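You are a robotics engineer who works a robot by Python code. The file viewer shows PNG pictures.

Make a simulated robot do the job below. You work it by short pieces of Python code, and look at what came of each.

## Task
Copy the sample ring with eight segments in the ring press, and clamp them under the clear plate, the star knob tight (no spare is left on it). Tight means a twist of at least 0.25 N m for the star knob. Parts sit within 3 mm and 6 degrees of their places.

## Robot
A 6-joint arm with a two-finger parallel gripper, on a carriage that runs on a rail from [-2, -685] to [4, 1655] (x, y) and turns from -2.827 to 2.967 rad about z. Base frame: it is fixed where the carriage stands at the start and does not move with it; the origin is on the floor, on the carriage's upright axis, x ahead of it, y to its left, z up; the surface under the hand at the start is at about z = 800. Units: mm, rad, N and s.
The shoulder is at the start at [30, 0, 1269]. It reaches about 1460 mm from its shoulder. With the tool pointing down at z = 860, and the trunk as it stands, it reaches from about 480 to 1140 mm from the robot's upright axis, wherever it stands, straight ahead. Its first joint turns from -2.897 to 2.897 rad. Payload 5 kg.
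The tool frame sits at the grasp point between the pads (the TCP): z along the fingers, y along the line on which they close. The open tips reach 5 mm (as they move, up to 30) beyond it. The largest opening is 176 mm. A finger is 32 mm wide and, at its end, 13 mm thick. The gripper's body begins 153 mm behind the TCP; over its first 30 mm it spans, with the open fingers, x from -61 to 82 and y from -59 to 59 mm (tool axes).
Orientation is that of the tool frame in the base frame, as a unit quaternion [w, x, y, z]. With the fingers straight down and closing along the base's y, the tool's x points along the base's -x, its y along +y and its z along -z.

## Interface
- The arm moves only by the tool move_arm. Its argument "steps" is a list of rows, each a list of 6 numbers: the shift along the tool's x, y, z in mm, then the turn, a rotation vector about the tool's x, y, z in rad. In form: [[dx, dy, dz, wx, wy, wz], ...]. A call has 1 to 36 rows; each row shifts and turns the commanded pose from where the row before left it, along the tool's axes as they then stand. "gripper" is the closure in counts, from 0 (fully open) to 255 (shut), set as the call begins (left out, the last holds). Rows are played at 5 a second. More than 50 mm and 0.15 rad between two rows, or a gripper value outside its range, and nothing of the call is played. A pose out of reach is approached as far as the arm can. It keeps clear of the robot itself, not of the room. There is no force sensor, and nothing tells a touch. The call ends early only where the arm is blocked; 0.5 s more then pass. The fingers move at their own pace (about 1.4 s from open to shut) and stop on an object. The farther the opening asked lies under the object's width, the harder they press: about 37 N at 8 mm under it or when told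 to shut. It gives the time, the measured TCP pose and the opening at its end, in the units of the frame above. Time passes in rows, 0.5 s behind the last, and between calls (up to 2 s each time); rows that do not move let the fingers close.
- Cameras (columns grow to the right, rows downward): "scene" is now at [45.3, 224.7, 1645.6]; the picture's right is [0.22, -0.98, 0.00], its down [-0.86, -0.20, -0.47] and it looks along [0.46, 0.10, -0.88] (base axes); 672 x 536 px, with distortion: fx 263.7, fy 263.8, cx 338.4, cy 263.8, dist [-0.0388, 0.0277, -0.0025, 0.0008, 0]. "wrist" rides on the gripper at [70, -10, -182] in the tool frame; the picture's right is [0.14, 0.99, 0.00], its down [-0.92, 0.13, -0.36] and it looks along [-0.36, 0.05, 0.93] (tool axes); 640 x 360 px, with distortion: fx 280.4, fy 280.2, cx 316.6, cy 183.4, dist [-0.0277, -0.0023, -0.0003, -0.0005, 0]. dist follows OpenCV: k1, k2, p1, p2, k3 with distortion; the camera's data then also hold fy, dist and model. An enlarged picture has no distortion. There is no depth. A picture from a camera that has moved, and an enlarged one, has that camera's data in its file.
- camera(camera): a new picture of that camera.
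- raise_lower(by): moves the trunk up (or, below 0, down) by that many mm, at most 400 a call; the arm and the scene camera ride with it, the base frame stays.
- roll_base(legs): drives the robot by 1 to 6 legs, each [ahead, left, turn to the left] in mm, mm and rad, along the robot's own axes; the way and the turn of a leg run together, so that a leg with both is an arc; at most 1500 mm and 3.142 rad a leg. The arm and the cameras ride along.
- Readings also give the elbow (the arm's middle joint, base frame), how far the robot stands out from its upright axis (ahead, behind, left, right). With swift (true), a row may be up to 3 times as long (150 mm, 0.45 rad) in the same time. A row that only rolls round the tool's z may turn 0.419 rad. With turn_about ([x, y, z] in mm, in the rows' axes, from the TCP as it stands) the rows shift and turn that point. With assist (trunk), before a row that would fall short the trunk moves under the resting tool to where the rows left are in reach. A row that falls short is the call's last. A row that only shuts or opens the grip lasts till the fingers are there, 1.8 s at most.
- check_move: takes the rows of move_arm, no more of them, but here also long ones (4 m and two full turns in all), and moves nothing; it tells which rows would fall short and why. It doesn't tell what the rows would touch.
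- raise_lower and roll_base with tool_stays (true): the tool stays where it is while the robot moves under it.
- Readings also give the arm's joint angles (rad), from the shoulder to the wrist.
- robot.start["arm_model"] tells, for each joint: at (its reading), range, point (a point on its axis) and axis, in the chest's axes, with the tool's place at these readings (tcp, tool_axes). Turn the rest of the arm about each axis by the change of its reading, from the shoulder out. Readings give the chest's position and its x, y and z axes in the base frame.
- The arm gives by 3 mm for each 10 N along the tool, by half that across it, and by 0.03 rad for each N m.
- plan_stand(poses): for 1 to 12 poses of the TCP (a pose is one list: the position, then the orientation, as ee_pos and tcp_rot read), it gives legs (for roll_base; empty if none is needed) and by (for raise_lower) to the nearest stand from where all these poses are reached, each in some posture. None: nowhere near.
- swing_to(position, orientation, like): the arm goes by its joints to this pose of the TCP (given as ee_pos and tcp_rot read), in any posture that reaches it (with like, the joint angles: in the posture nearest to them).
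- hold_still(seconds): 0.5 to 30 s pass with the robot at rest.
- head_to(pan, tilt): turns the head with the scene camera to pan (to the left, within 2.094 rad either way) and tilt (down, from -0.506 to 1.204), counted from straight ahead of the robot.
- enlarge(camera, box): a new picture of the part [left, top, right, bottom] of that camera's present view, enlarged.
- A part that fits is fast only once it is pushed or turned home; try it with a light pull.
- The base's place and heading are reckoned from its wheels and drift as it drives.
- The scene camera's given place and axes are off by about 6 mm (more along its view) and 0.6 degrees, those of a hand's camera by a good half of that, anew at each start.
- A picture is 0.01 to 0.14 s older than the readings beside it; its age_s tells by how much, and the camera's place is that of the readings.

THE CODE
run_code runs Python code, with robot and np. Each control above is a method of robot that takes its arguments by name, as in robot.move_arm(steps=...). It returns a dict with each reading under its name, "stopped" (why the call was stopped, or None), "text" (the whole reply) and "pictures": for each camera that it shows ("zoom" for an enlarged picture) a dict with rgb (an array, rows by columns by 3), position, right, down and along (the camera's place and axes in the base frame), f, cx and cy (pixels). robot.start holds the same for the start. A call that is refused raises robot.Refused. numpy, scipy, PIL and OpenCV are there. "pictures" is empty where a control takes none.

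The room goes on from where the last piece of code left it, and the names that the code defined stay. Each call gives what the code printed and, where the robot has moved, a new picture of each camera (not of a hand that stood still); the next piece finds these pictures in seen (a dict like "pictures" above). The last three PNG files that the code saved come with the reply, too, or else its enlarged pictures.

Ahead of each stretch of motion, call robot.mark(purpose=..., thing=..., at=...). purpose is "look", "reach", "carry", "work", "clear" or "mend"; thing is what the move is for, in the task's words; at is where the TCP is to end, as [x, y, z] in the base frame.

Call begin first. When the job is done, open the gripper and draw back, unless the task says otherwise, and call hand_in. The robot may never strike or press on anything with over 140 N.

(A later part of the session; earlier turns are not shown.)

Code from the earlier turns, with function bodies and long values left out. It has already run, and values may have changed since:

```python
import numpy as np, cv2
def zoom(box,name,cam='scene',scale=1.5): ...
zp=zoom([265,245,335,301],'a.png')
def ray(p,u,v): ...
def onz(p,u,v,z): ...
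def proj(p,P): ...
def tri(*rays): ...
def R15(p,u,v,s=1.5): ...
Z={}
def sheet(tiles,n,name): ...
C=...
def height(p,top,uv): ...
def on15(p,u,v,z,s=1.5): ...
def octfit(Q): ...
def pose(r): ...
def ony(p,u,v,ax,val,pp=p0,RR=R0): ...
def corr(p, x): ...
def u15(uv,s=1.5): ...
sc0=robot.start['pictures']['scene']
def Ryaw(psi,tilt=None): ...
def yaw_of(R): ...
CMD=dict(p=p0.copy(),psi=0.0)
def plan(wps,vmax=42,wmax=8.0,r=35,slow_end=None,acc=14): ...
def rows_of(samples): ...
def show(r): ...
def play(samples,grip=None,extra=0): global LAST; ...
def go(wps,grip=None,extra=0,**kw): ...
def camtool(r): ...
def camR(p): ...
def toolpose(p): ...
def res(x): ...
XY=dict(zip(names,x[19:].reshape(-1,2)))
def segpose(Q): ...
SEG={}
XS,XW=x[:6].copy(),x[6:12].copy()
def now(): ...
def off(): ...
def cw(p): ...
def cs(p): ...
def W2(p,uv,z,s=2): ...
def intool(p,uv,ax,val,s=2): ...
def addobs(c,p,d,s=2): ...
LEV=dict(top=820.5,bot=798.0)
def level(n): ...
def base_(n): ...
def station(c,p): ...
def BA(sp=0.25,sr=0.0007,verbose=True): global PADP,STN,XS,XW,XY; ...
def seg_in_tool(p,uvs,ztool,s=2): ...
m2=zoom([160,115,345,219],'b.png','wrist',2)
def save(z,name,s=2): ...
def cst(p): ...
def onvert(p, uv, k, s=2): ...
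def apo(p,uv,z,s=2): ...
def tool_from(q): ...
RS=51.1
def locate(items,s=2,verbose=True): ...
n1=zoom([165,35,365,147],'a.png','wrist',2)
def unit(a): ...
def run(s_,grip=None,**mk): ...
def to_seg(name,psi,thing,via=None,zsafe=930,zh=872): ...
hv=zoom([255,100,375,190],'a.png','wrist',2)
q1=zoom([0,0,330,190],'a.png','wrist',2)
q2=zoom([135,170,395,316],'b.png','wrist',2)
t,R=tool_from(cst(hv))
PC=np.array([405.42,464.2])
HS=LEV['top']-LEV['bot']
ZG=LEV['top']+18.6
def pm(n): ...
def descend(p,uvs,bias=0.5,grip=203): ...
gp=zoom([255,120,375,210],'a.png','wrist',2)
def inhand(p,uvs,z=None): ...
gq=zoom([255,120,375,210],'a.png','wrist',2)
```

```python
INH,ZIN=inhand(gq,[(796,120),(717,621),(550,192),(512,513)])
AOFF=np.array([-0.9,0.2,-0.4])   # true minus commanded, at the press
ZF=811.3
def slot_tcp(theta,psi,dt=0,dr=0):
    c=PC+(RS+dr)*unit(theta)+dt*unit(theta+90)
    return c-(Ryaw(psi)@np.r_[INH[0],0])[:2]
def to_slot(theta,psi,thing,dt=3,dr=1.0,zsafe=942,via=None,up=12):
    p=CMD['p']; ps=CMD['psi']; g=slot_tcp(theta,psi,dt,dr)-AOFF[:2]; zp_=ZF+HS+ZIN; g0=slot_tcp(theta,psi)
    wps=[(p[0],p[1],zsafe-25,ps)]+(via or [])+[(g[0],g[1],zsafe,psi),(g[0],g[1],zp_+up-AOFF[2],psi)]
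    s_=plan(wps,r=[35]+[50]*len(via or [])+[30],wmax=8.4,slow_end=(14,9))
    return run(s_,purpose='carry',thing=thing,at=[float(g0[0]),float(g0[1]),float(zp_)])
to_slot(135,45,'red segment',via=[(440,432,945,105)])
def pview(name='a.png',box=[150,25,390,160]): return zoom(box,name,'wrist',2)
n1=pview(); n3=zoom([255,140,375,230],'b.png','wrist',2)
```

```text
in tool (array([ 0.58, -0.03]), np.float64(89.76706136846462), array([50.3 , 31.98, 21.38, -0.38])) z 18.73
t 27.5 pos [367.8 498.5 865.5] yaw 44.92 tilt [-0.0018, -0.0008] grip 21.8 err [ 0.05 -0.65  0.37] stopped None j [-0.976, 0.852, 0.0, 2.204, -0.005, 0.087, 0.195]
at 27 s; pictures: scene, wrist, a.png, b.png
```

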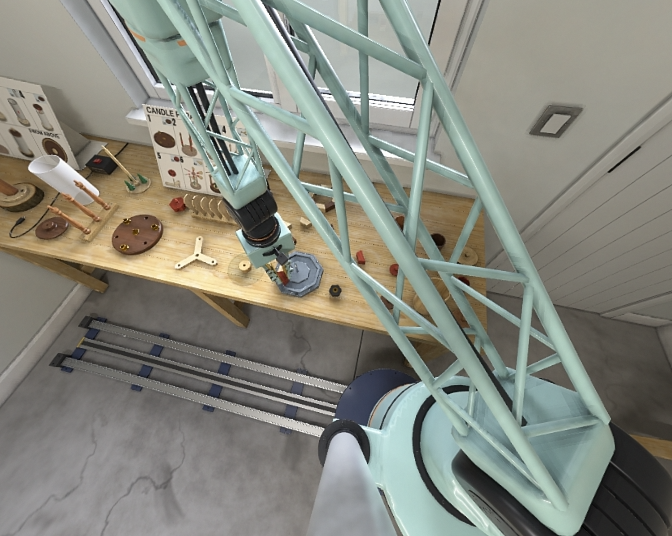

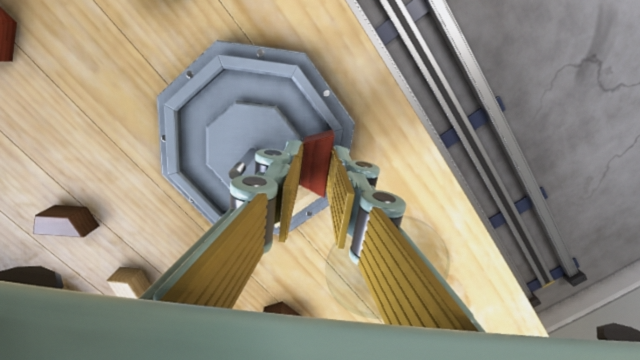

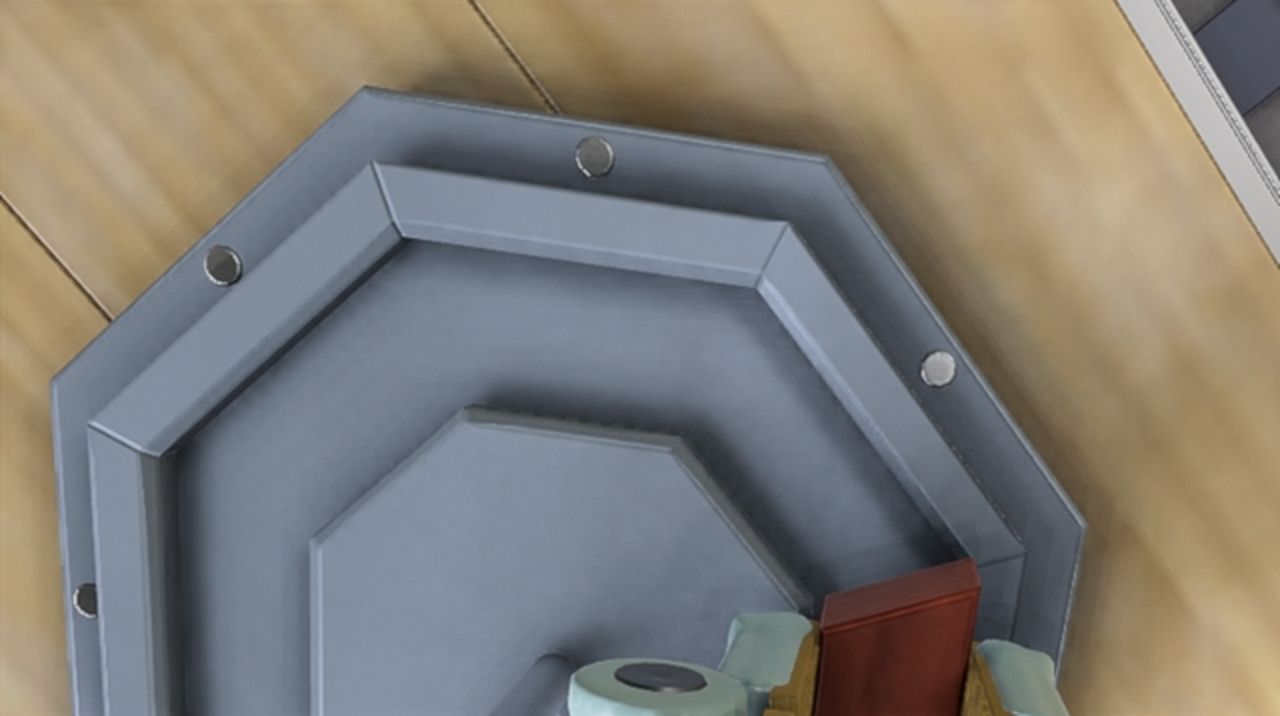

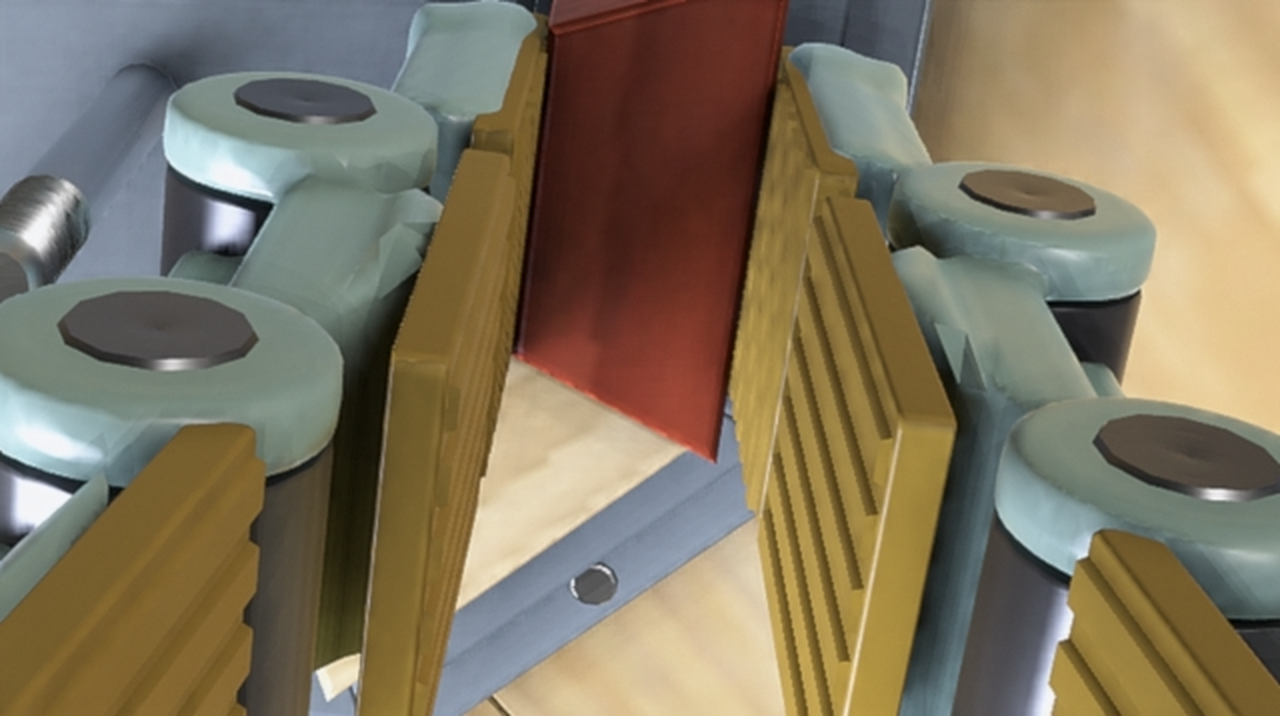

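```python
def rel(theta,t,R):
    segc=t+R@np.r_[INH[0],ZIN+HS/2]; e=segc[:2]-PC-RS*unit(theta)
    ang=(np.degrees(np.arctan2(*(R@np.r_[unit(INH[1]),0])[1::-1]))-theta+180)%360-180
    print('radial %.2f tangential %.2f bottom %.2f angle %.2f'%(e@unit(theta),e@unit(theta+90),segc[2]-HS/2,ang)); return e,segc[2]-HS/2,ang
def seat(theta,items,dt=0.0,dr=0.0,press=0.3):
    t,R,f=locate(items); e,zb,ang=rel(theta,t,R)
    d=dt*unit(theta+90)+dr*unit(theta)-e
    tgt=np.r_[CMD['p'][:2]+d,CMD['p'][2]-(zb-ZF)-press,CMD['psi']-ang*0.7]
    mid=tgt.copy(); mid[2]+=9; print(tgt)
    go([mid,tgt],vmax=5,acc=3,r=2.5)
t,R,f=locate([(n1,dict(v5=(373,161),v4=(788,221),v3=(1025,552),v6=(87,425),s5=(594,157),s6=(223,265),s4=(938,368))),(n3,dict(s2=(593,583)))])
print('first seg outer corner',onz(f(n3),*u15((327,701),2),ZF+HS)[:2]-PC, 'edge',onz(f(n3),*u15((460,608),2),ZF+HS)[:2]-PC, onz(f(n3),*u15((686,450),2),ZF+HS)[:2]-PC)
seat(135,[(n1,dict(v5=(373,161),v4=(788,221),v3=(1025,552),v6=(87,425),s5=(594,157),s6=(223,265),s4=(938,368))),(n3,dict(s2=(593,583)))],dt=0.6,dr=0.1)
n1=pview(); n3=zoom([255,140,375,230],'b.png','wrist',2)
```

```text
corr [-0.16 -1.04  0.47] [-0.01  0.    0.03] rms px 0.5 tool [366.4  499.53 864.61] yaw 44.98 minus cmd [-1.35  0.38 -0.52]
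first seg outer corner [24.42 61.82] edge [ 5.66 61.74] [-24.82  61.62]
corr [-0.16 -1.04  0.47] [-0.01  0.    0.03] rms px 0.5 tool [366.4  499.53 864.61] yaw 44.98 minus cmd [-1.35  0.38 -0.52]
radial 1.46 tangential 3.23 bottom 823.18 angle 0.21
[370.57 500.04 852.95  44.85]
t 28.4 pos [370.  498.2 853.8] yaw 44.92 tilt [-0.0018, -0.0008] grip 21.8 err [-0.57 -1.84  0.85] stopped None j [-0.972, 0.871, 0.0, 2.197, -0.002, 0.075, 0.19]
at 28 s; pictures: scene, wrist, a.png, b.png
```

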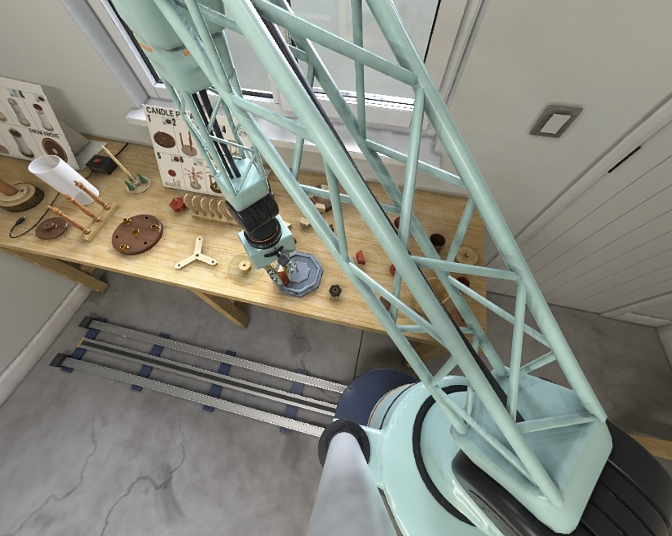

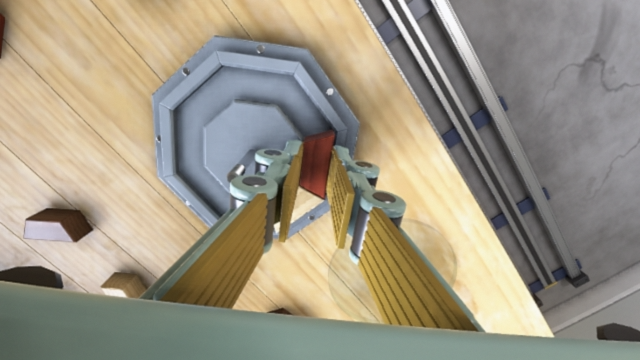

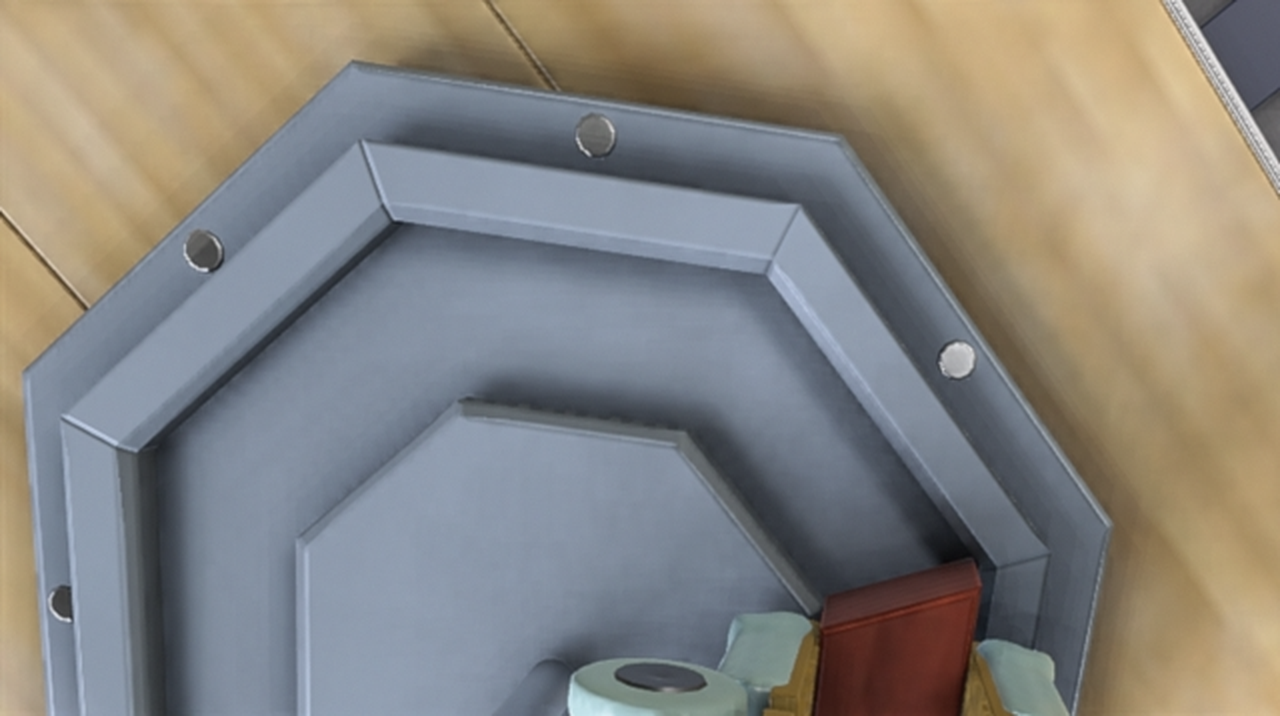

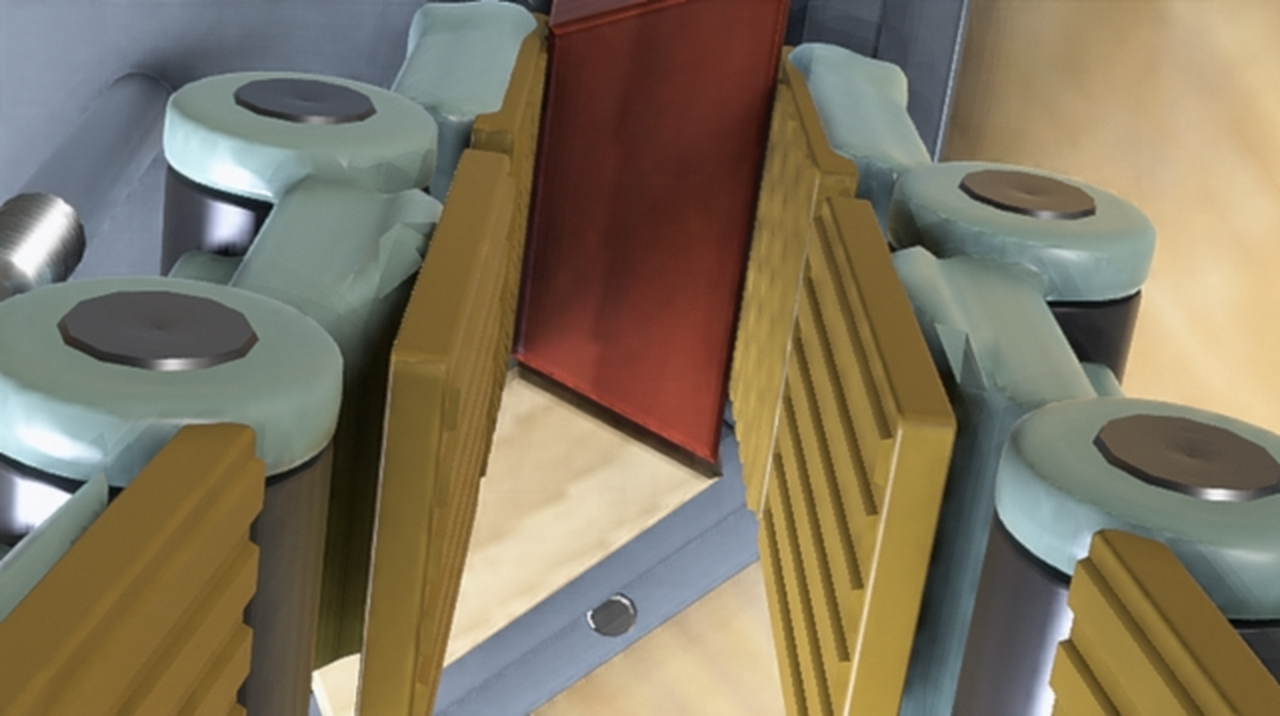

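```python
t,R,f=locate([(n1,dict(v5=(361,139),v4=(799,204),v3=(1050,553),v6=(60,417),s5=(596,135),s6=(203,249),s4=(957,359))),(n3,dict(s2=(612,615)))]); rel(135,t,R)
for uv in ((325,705),(312,673),(716,476),(518,375)): print(onz(f(n3),*u15(uv,2),ZF+HS)[:2]-PC)
print('red', [onz(f(n3),*u15(uv,2),ZF+HS)[:2]-PC for uv in ((717,463),(513,354))])
```

```text
corr [-0.1   0.25 -0.34] [-0.   0.   0.1] rms px 0.51 tool [369.5  499.71 853.06] yaw 45.01 minus cmd [-1.07 -0.33  0.11]
radial -0.61 tangential 0.96 bottom 811.64 angle 0.24
[22.35 57.96]
[20.98 54.27]
[-25.33  61.6 ]
[-16.4   41.21]
red [array([-26.25,  60.53]), array([-17.38,  39.19])]
at 28 s; pictures: none, as the robot has not moved
```

```python
robot.mark(purpose='clear',thing='red segment',at=[float(CMD['p'][0]),float(CMD['p'][1]),930])
play([],grip=214,extra=1)
# the instruction board beside the far light segment, from the start pictures
zb=None
for nme,uv in dict(topR=(250,119),topL=(143,104),botR=(254,202)).items(): print(nme,[onz(cs(sc0),*uv,z).round(0) for z in (950,1000,1050)])
bc=onz(corr(Z['R3'],XS),143,405,798); print(bc)
o,d=ray(cs(sc0),250,119); print('top right corner if y same as bottom',o+d*(bc[1]-o[1])/d[1])
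print('vanes',[onz(cs(sc0),229,201,z).round(0) for z in (850,870,890)], onz(cs(sc0),244,220,810))
```

```text
t 29.2 pos [370.4 499.  853.4] yaw 44.92 tilt [0.0011, 0.0026] grip 27.7 err [-0.17 -1.04  0.45] stopped None j [-0.972, 0.873, 0.0, 2.199, -0.005, 0.068, 0.194]
topR [array([982., 833., 950.]), array([ 914.,  789., 1000.]), array([ 845.,  745., 1050.])]
topL [array([ 979., 1336.,  950.]), array([ 910., 1255., 1000.]), array([ 842., 1173., 1050.])]
botR [array([564., 647., 950.]), array([ 526.,  616., 1000.]), array([ 488.,  586., 1050.])]
[675.8  736.11 798.  ]
top right corner if y same as bottom [ 832.14  736.11 1059.54]
vanes [array([623., 806., 850.]), array([609., 791., 870.]), array([594., 777., 890.])] [576.27 737.39 810.  ]
at 29 s; pictures: scene, wrist
```

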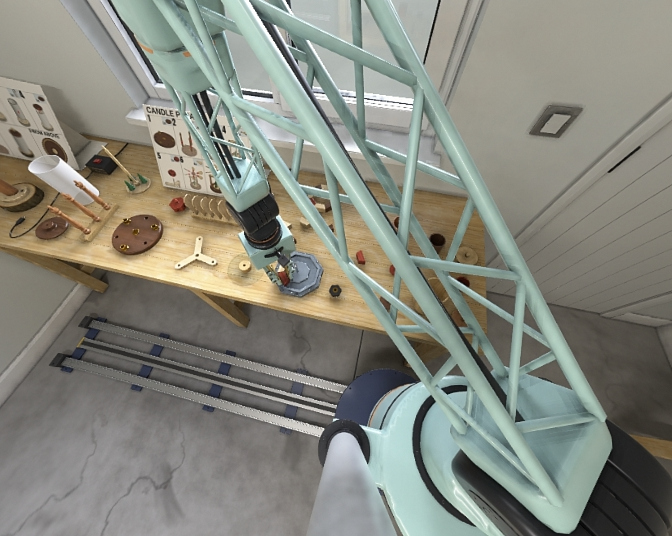

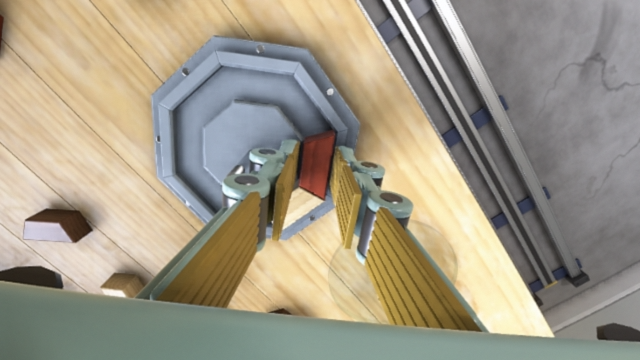

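```python
to_seg('L1',SEG['L1'][1]+90,'light segment')
hv=zoom([255,100,375,190],'a.png','wrist',2)
```

```text
t 32.5 pos [638.3 688.2 873.1] yaw 39.73 tilt [0.0, 0.0] grip 27.7 err [ 0.09 -2.12  1.1 ] stopped None j [-0.848, 1.065, 0.0, 1.401, -0.003, 0.677, 0.157]
at 32 s; pictures: scene, wrist, a.png
```

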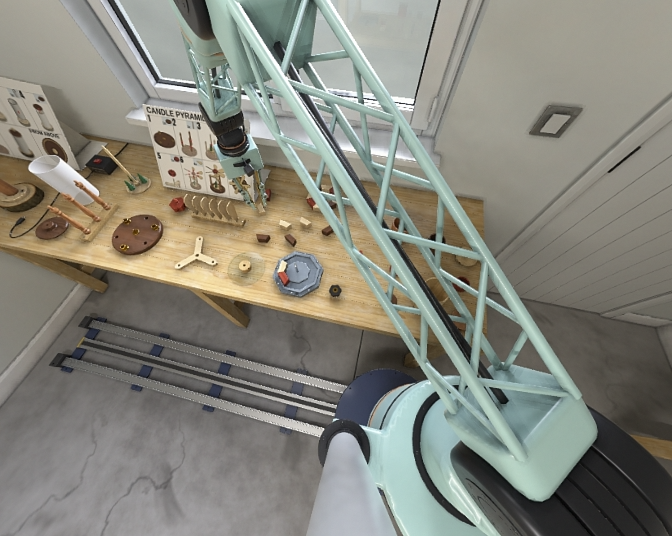

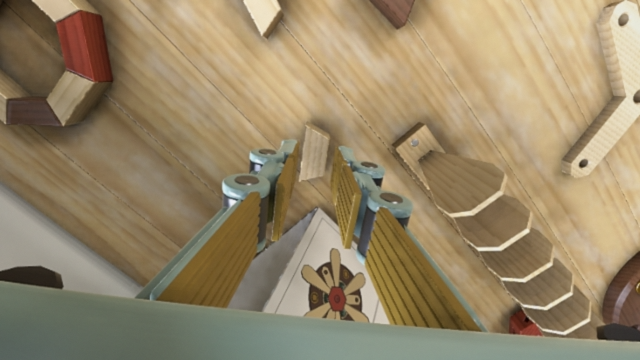

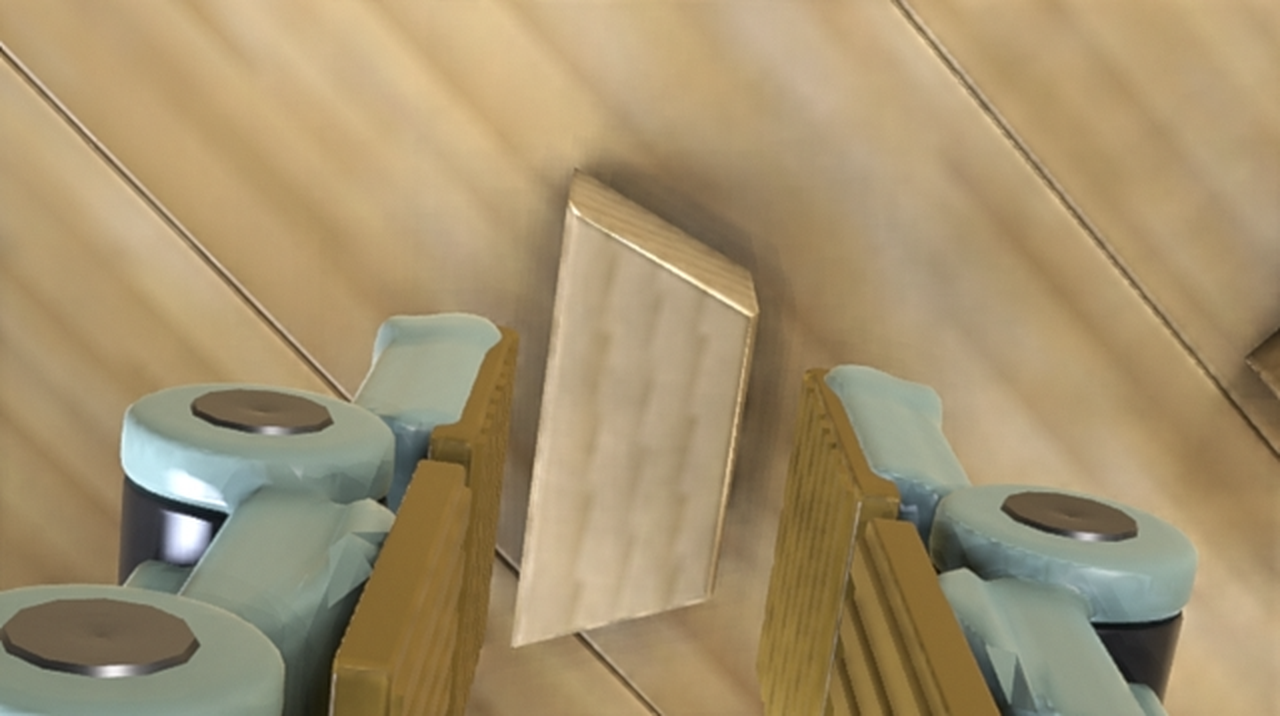

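```python
descend(hv,[(567,201),(511,648),(759,313),(713,597)])
gp=zoom([255,120,375,210],'a.png','wrist',2)
```

```text
seg [637.8  688.73] -50.42401668457878 [50.2  32.22 21.58  0.14] move [ 0.94 -0.05] -0.19610879961135197
t 33.8 pos [639.9 688.8 839.1] yaw 39.73 tilt [0.0, 0.0] grip 35.8 err [ 0.76 -1.47 -0.65] stopped None j [-0.848, 1.105, 0.0, 1.388, -0.003, 0.651, 0.157]
at 34 s; pictures: scene, wrist, a.png
```

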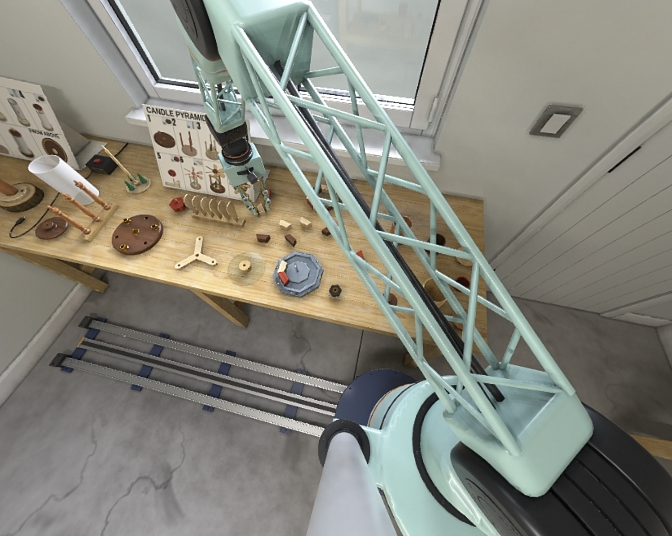

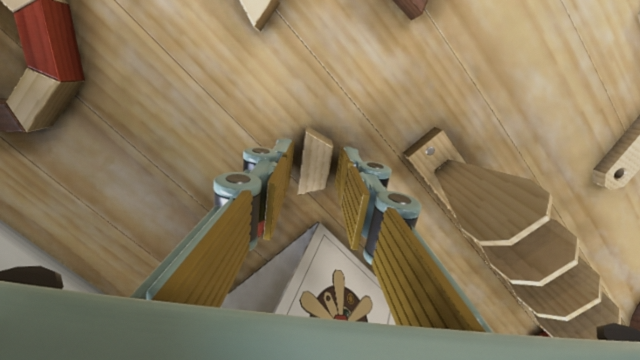

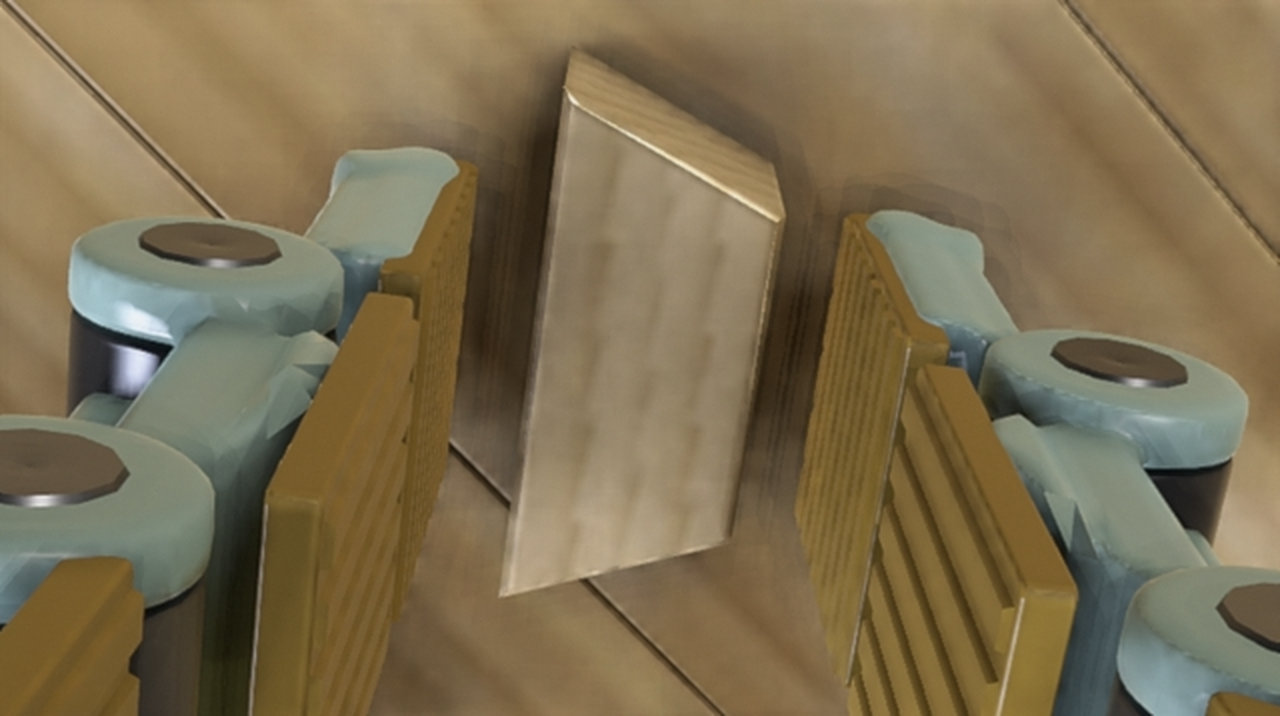

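```python
def grab(p,uvs):
    global INH,ZIN,gq
    r_,z=inhand(p,uvs)
    if abs(r_[0][0])>1.6 or abs(r_[0][1])>2.5: print('off centre'); return False
    r=play([],grip=231,extra=1); gq=zoom([255,120,375,210],'c.png','wrist',2)
    INH=(np.array([r_[0][0],0.0]),90.0*np.sign(r_[1]),r_[2]); ZIN=z+0.35
    return 20.3<r['grip_width']<23
AOFF=np.array([-1.1,0.1,-0.3])
if grab(gp,[(563,89),(498,598),(785,217),(732,540)]):
    to_slot(180,-90,'light segment',via=[(480,565,945,-35)])
    n1=pview(box=[260,45,520,191]); n3=zoom([255,120,375,210],'b.png','wrist',2)
```

```text
in tool (array([0.92, 0.01]), np.float64(-89.78562395559649), array([50.44, 32.36, 21.73,  0.2 ])) z 17.79
t 34.6 pos [639.4 688.5 839.3] yaw 39.73 tilt [0.0, 0.0] grip 21.6 err [ 0.26 -1.77 -0.45] stopped None j [-0.848, 1.105, 0.0, 1.389, -0.003, 0.649, 0.157]
t 39.5 pos [354.7 459.3 865. ] yaw -89.68 tilt [-0.0014, -0.0014] grip 21.6 err [ 0.28 -0.88  0.57] stopped None j [-0.955, 0.841, 0.0, 2.295, 0.127, 0.005, 2.393]
at 39 s; pictures: scene, wrist, c.png, a.png, b.png
```

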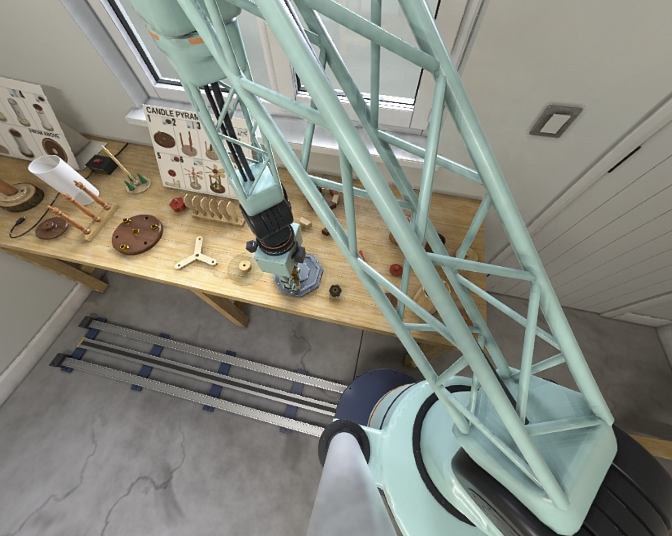

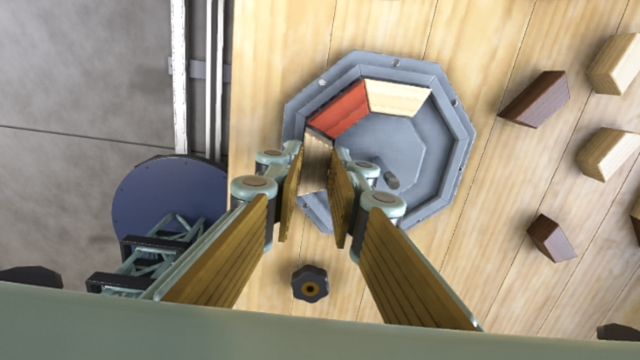

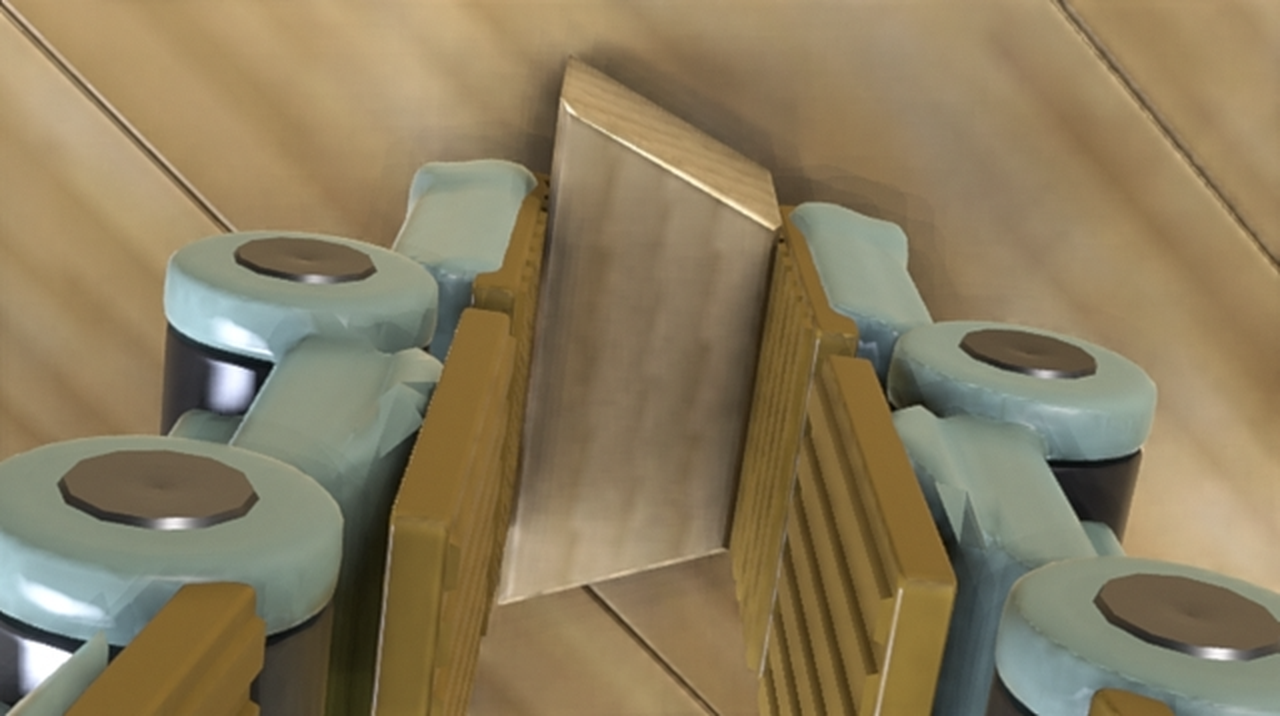

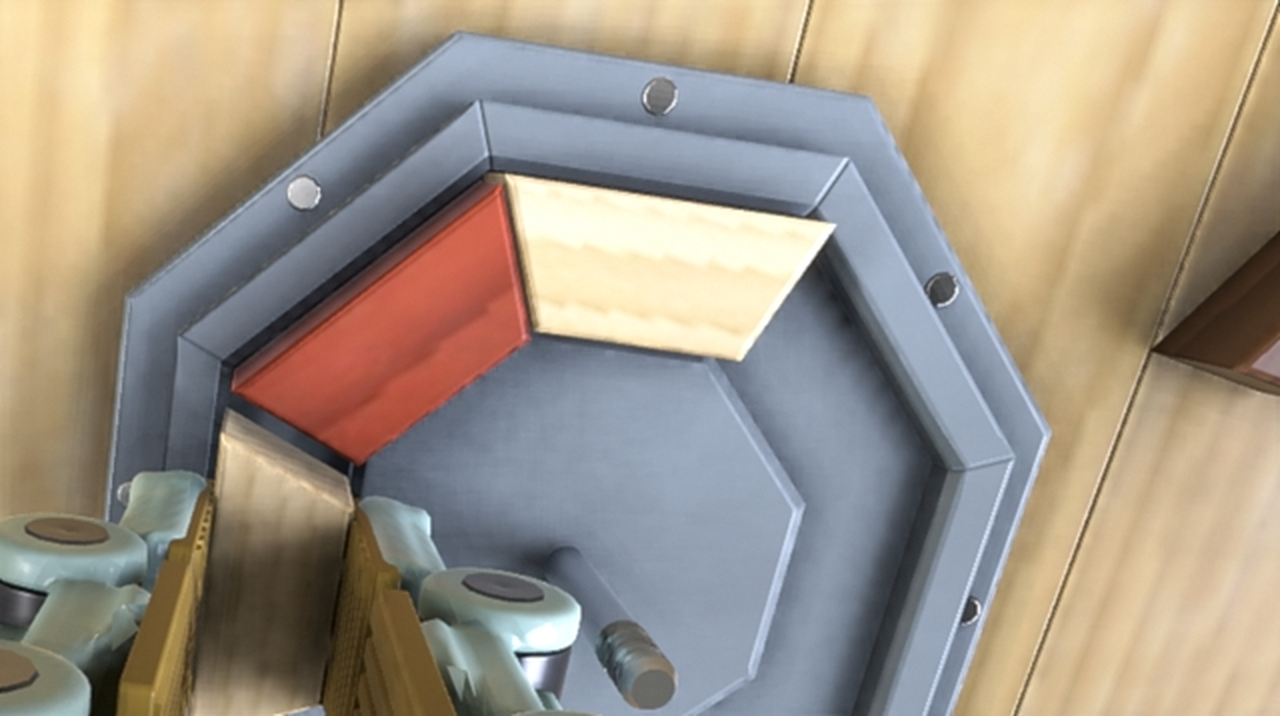

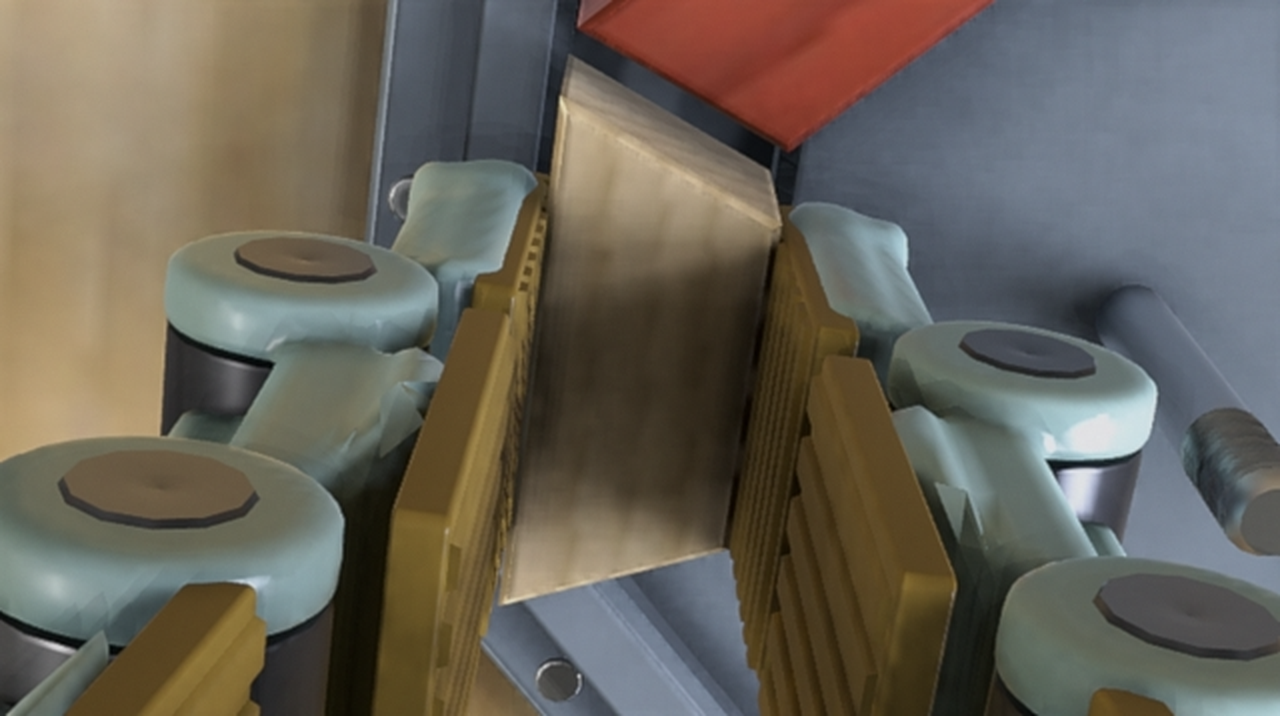

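```python
INH,ZIN=inhand(gq,[(559,97),(498,605),(781,229),(729,549)])
it=[(n1,dict(v2=(479,100),v1=(850,156),v3=(180,336),v0=(1015,457),s2=(660,96),s3=(304,192),s1=(942,289),stud=(653,689))),(n3,dict(s5=(559,680)))]
t,R,f=locate(it)
def placed(q,uvs,theta,s=2,z=None):
    c,phi,d=segpose([onz(q,*u15(uv,s),ZF+HS if z is None else z) for uv in uvs]); e=c-PC-RS*unit(theta)
    print('slot',theta,'radial %.2f tangential %.2f angle %.2f'%(e@unit(theta),e@unit(theta+90),(phi-theta+180)%360-180),d)
placed(f(n1),[(503,184),(232,392),(531,339),(360,465)],135); placed(f(n1),[(505,174),(837,225),(535,331),(740,361)],90)
seat(180,it,dt=0.2,dr=0.2)
n1=pview(box=[260,45,520,191]); n3=zoom([255,120,375,210],'b.png','wrist',2)
```

```text
in tool (array([-0.05, -0.12]), np.float64(-90.08682038509671), array([50.47, 32.2 , 21.68, -0.23])) z 17.99
corr [ 0.41 -1.14  0.18] [-0.01  0.01  0.08] rms px 0.36 tool [353.86 458.77 863.72] yaw -89.67 minus cmd [-0.56 -1.41 -0.71]
slot 135 radial -0.83 tangential 1.14 angle 0.16 [50.79 32.56 21.4   0.14]
slot 90 radial -0.22 tangential 0.64 angle 0.07 [50.8  32.52 21.56 -0.01]
corr [ 0.41 -1.14  0.18] [-0.01  0.01  0.08] rms px 0.36 tool [353.86 458.77 863.72] yaw -89.67 minus cmd [-0.56 -1.41 -0.71]
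radial 0.62 tangential 5.43 bottom 823.04 angle 0.41
[354.84 465.41 852.4  -90.29]
t 40.6 pos [356.  464.  852.3] yaw -90.24 tilt [-0.0, -0.0028] grip 21.6 err [ 1.16 -1.41 -0.1 ] stopped None j [-0.958, 0.864, 0.0, 2.279, 0.141, -0.002, 2.391]
at 41 s; pictures: scene, wrist, a.png, b.png
```

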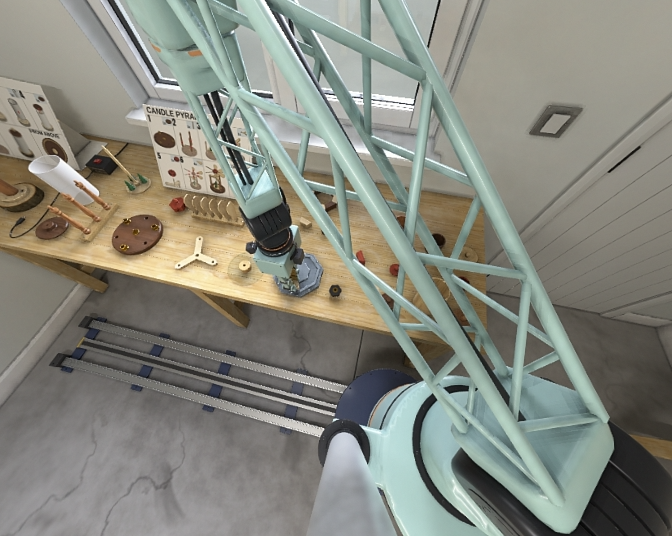

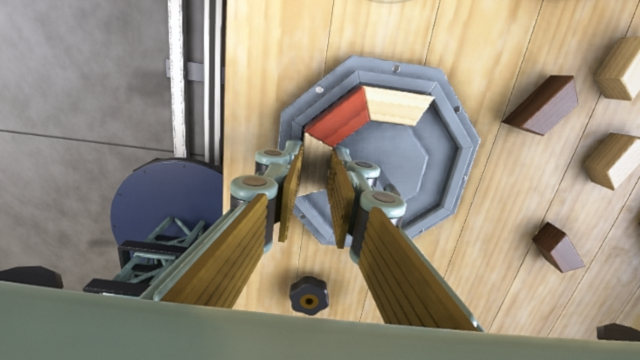

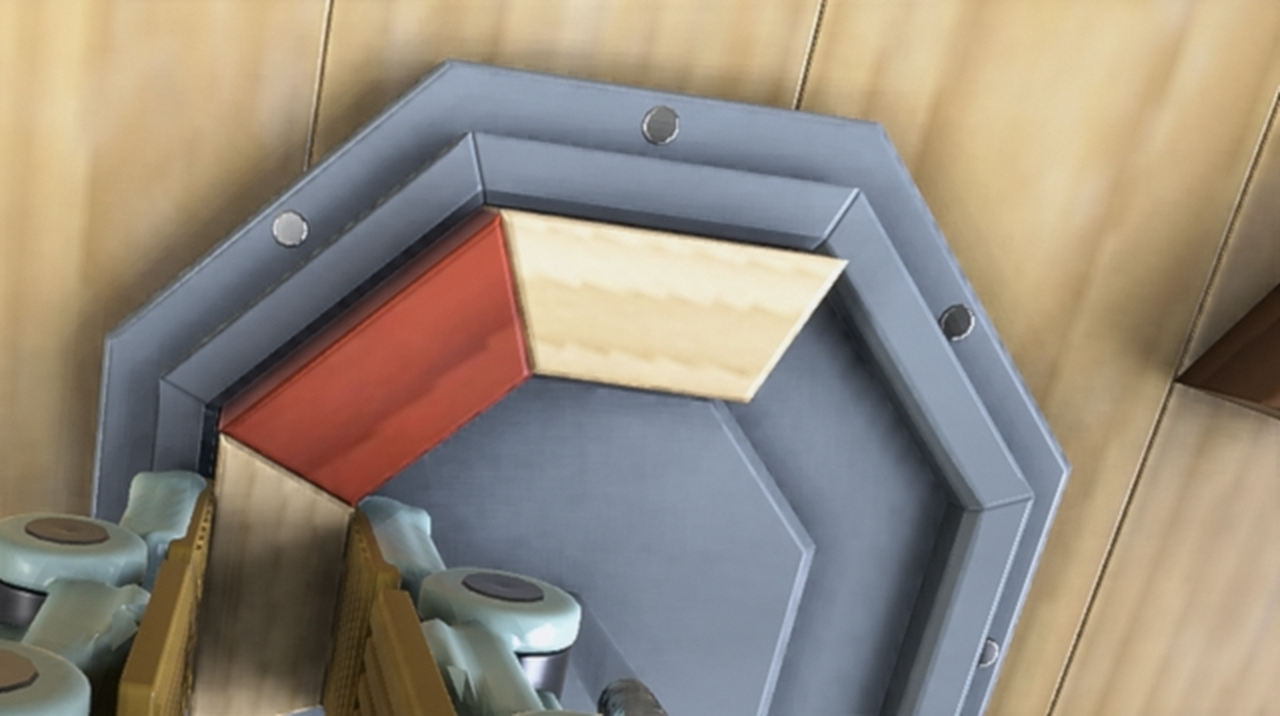

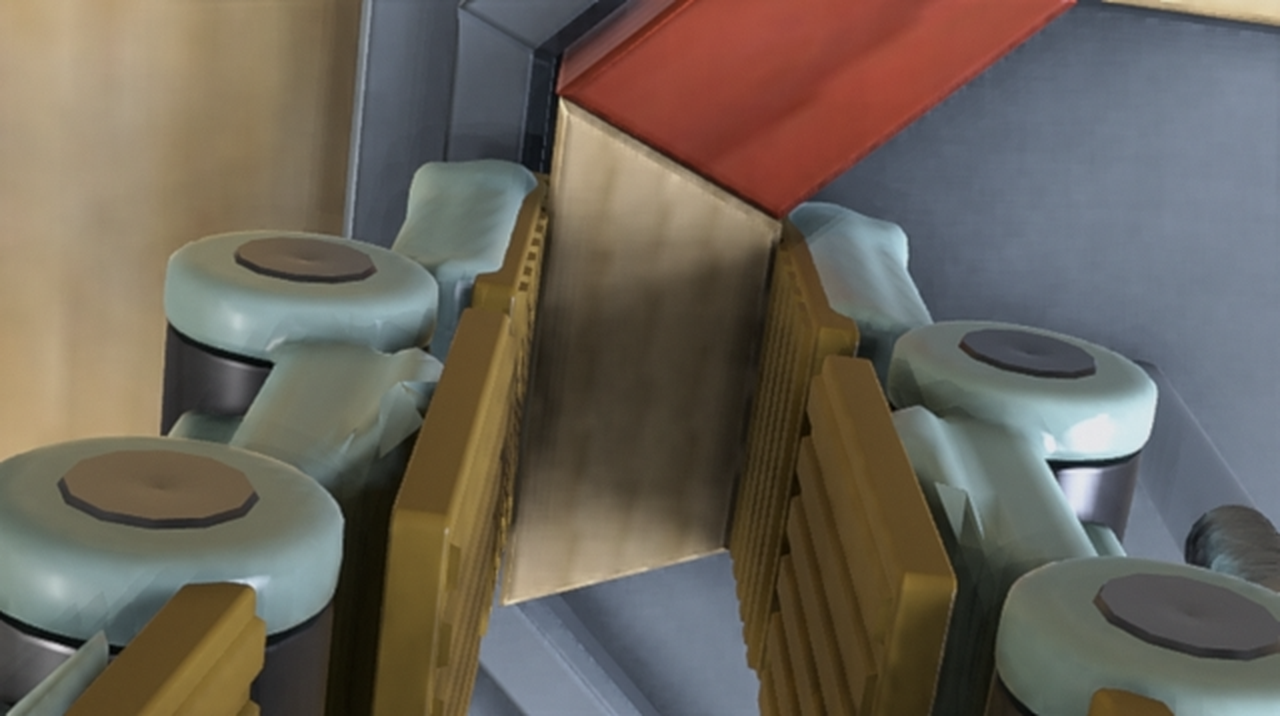

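```python
t,R,f=locate([(n1,dict(v2=(472,131),v1=(859,187),v3=(162,378),v0=(1034,496),s2=(661,125),s3=(290,229),s1=(957,322)))]); e,zb,ang=rel(180,t,R)
placed(f(n1),[(500,214),(219,432),(532,374),(356,503)],135); placed(f(n1),[(499,209),(849,261),(534,371),(750,402)],90)
def release(thing):
    robot.mark(purpose='clear',thing=thing,at=[float(CMD['p'][0]),float(CMD['p'][1]),930]); play([],grip=214,extra=1)
if zb<812.3:
    release('light segment')
    to_seg('D2',SEG['D2'][1]-270,'dark segment')
    hv=zoom([255,100,375,190],'a.png','wrist',2)
```

```text
corr [-0.85  0.81 -0.67] [-0.    0.01  0.02] rms px 0.31 tool [354.88 464.21 852.53] yaw -90.19 minus cmd [ 0.03 -1.2   0.13]
radial -0.43 tangential 0.09 bottom 811.84 angle -0.10
slot 135 radial -0.11 tangential 0.02 angle 0.05 [50.72 32.11 21.34  0.57]
slot 90 radial 0.03 tangential 0.48 angle -0.30 [51.13 32.81 21.47 -0.42]
t 41.1 pos [355.7 463.9 851.1] yaw -90.24 tilt [-0.0014, -0.0014] grip 27.8 err [ 0.86 -1.51 -1.3 ] stopped None j [-0.958, 0.866, 0.0, 2.279, 0.141, 0.0, 2.391]
t 43.5 pos [529.3 527.6 871.1] yaw -122.67 tilt [0.001, -0.0018] grip 27.6 err [-0.44 -0.79 -0.9 ] stopped None j [-0.813, 0.901, 0.0, 1.922, -0.003, 0.318, 2.958]
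at 43 s; pictures: scene, wrist, a.png
```

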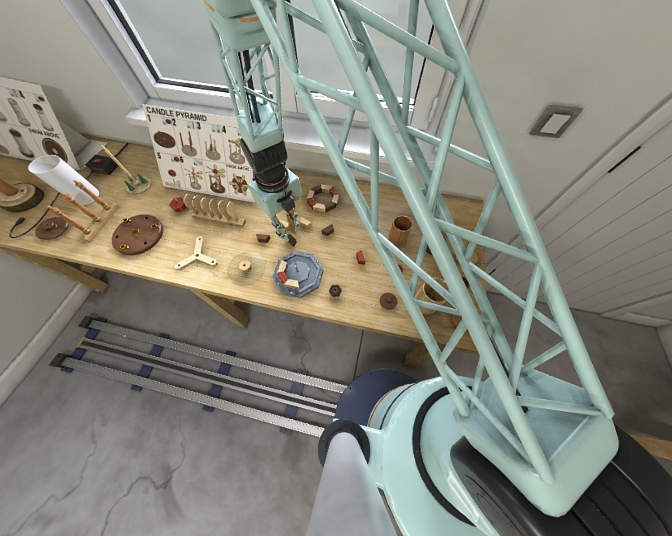

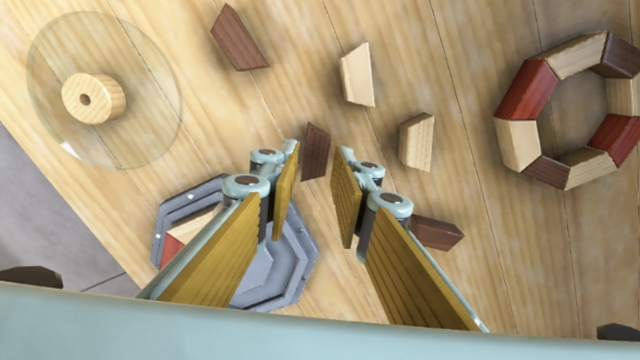

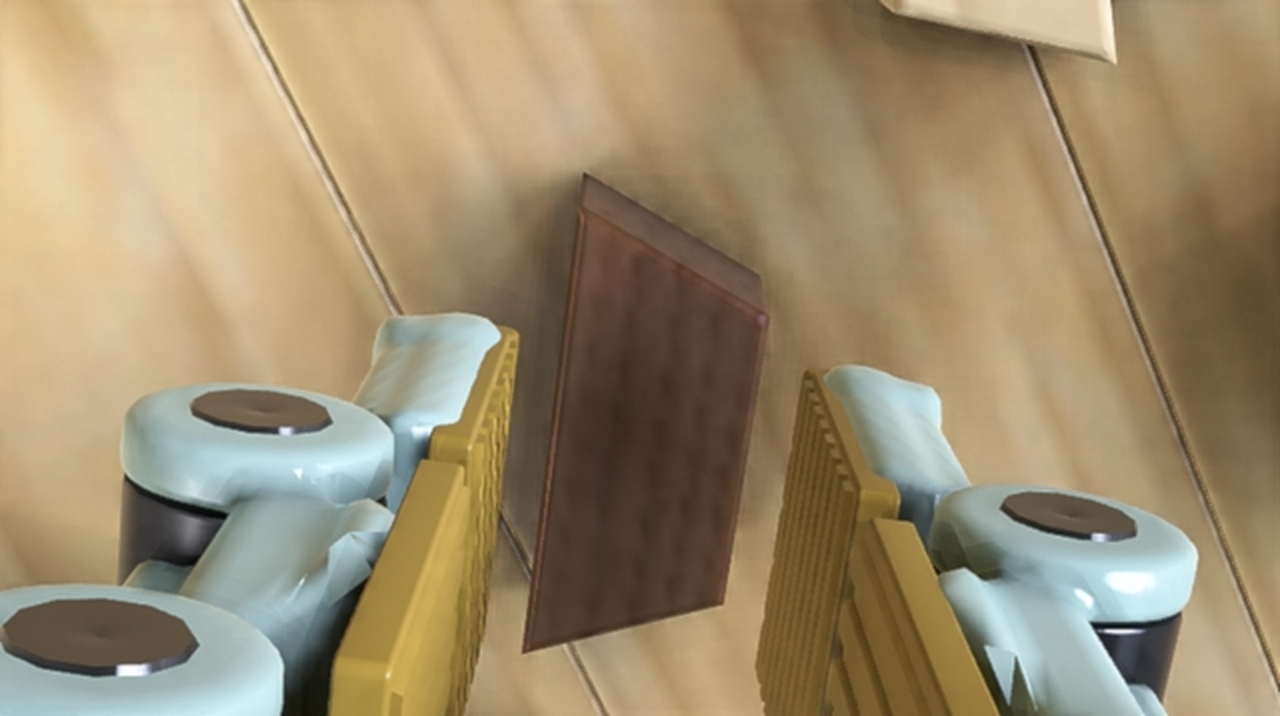

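```python
hub2=zoom([40,65,150,127],None,'wrist',2); pl2=zoom([10,0,200,180],None,'wrist',2)
descend(hv,[(579,206),(522,654),(769,318),(723,604)])
gp=zoom([255,120,375,210],'a.png','wrist',2)
```

```text
seg [531.13 527.24] 147.07565793092388 [50.46 32.55 21.47  0.01] move [ 0.03 -1.58] -0.1422330948431636
t 44.7 pos [529.9 525.8 839.3] yaw -122.67 tilt [0.001, -0.0018] grip 35.4 err [ 0.13 -1.01 -0.45] stopped None j [-0.812, 0.946, 0.0, 1.92, -0.003, 0.276, 2.958]
at 45 s; pictures: scene, wrist, a.png
```

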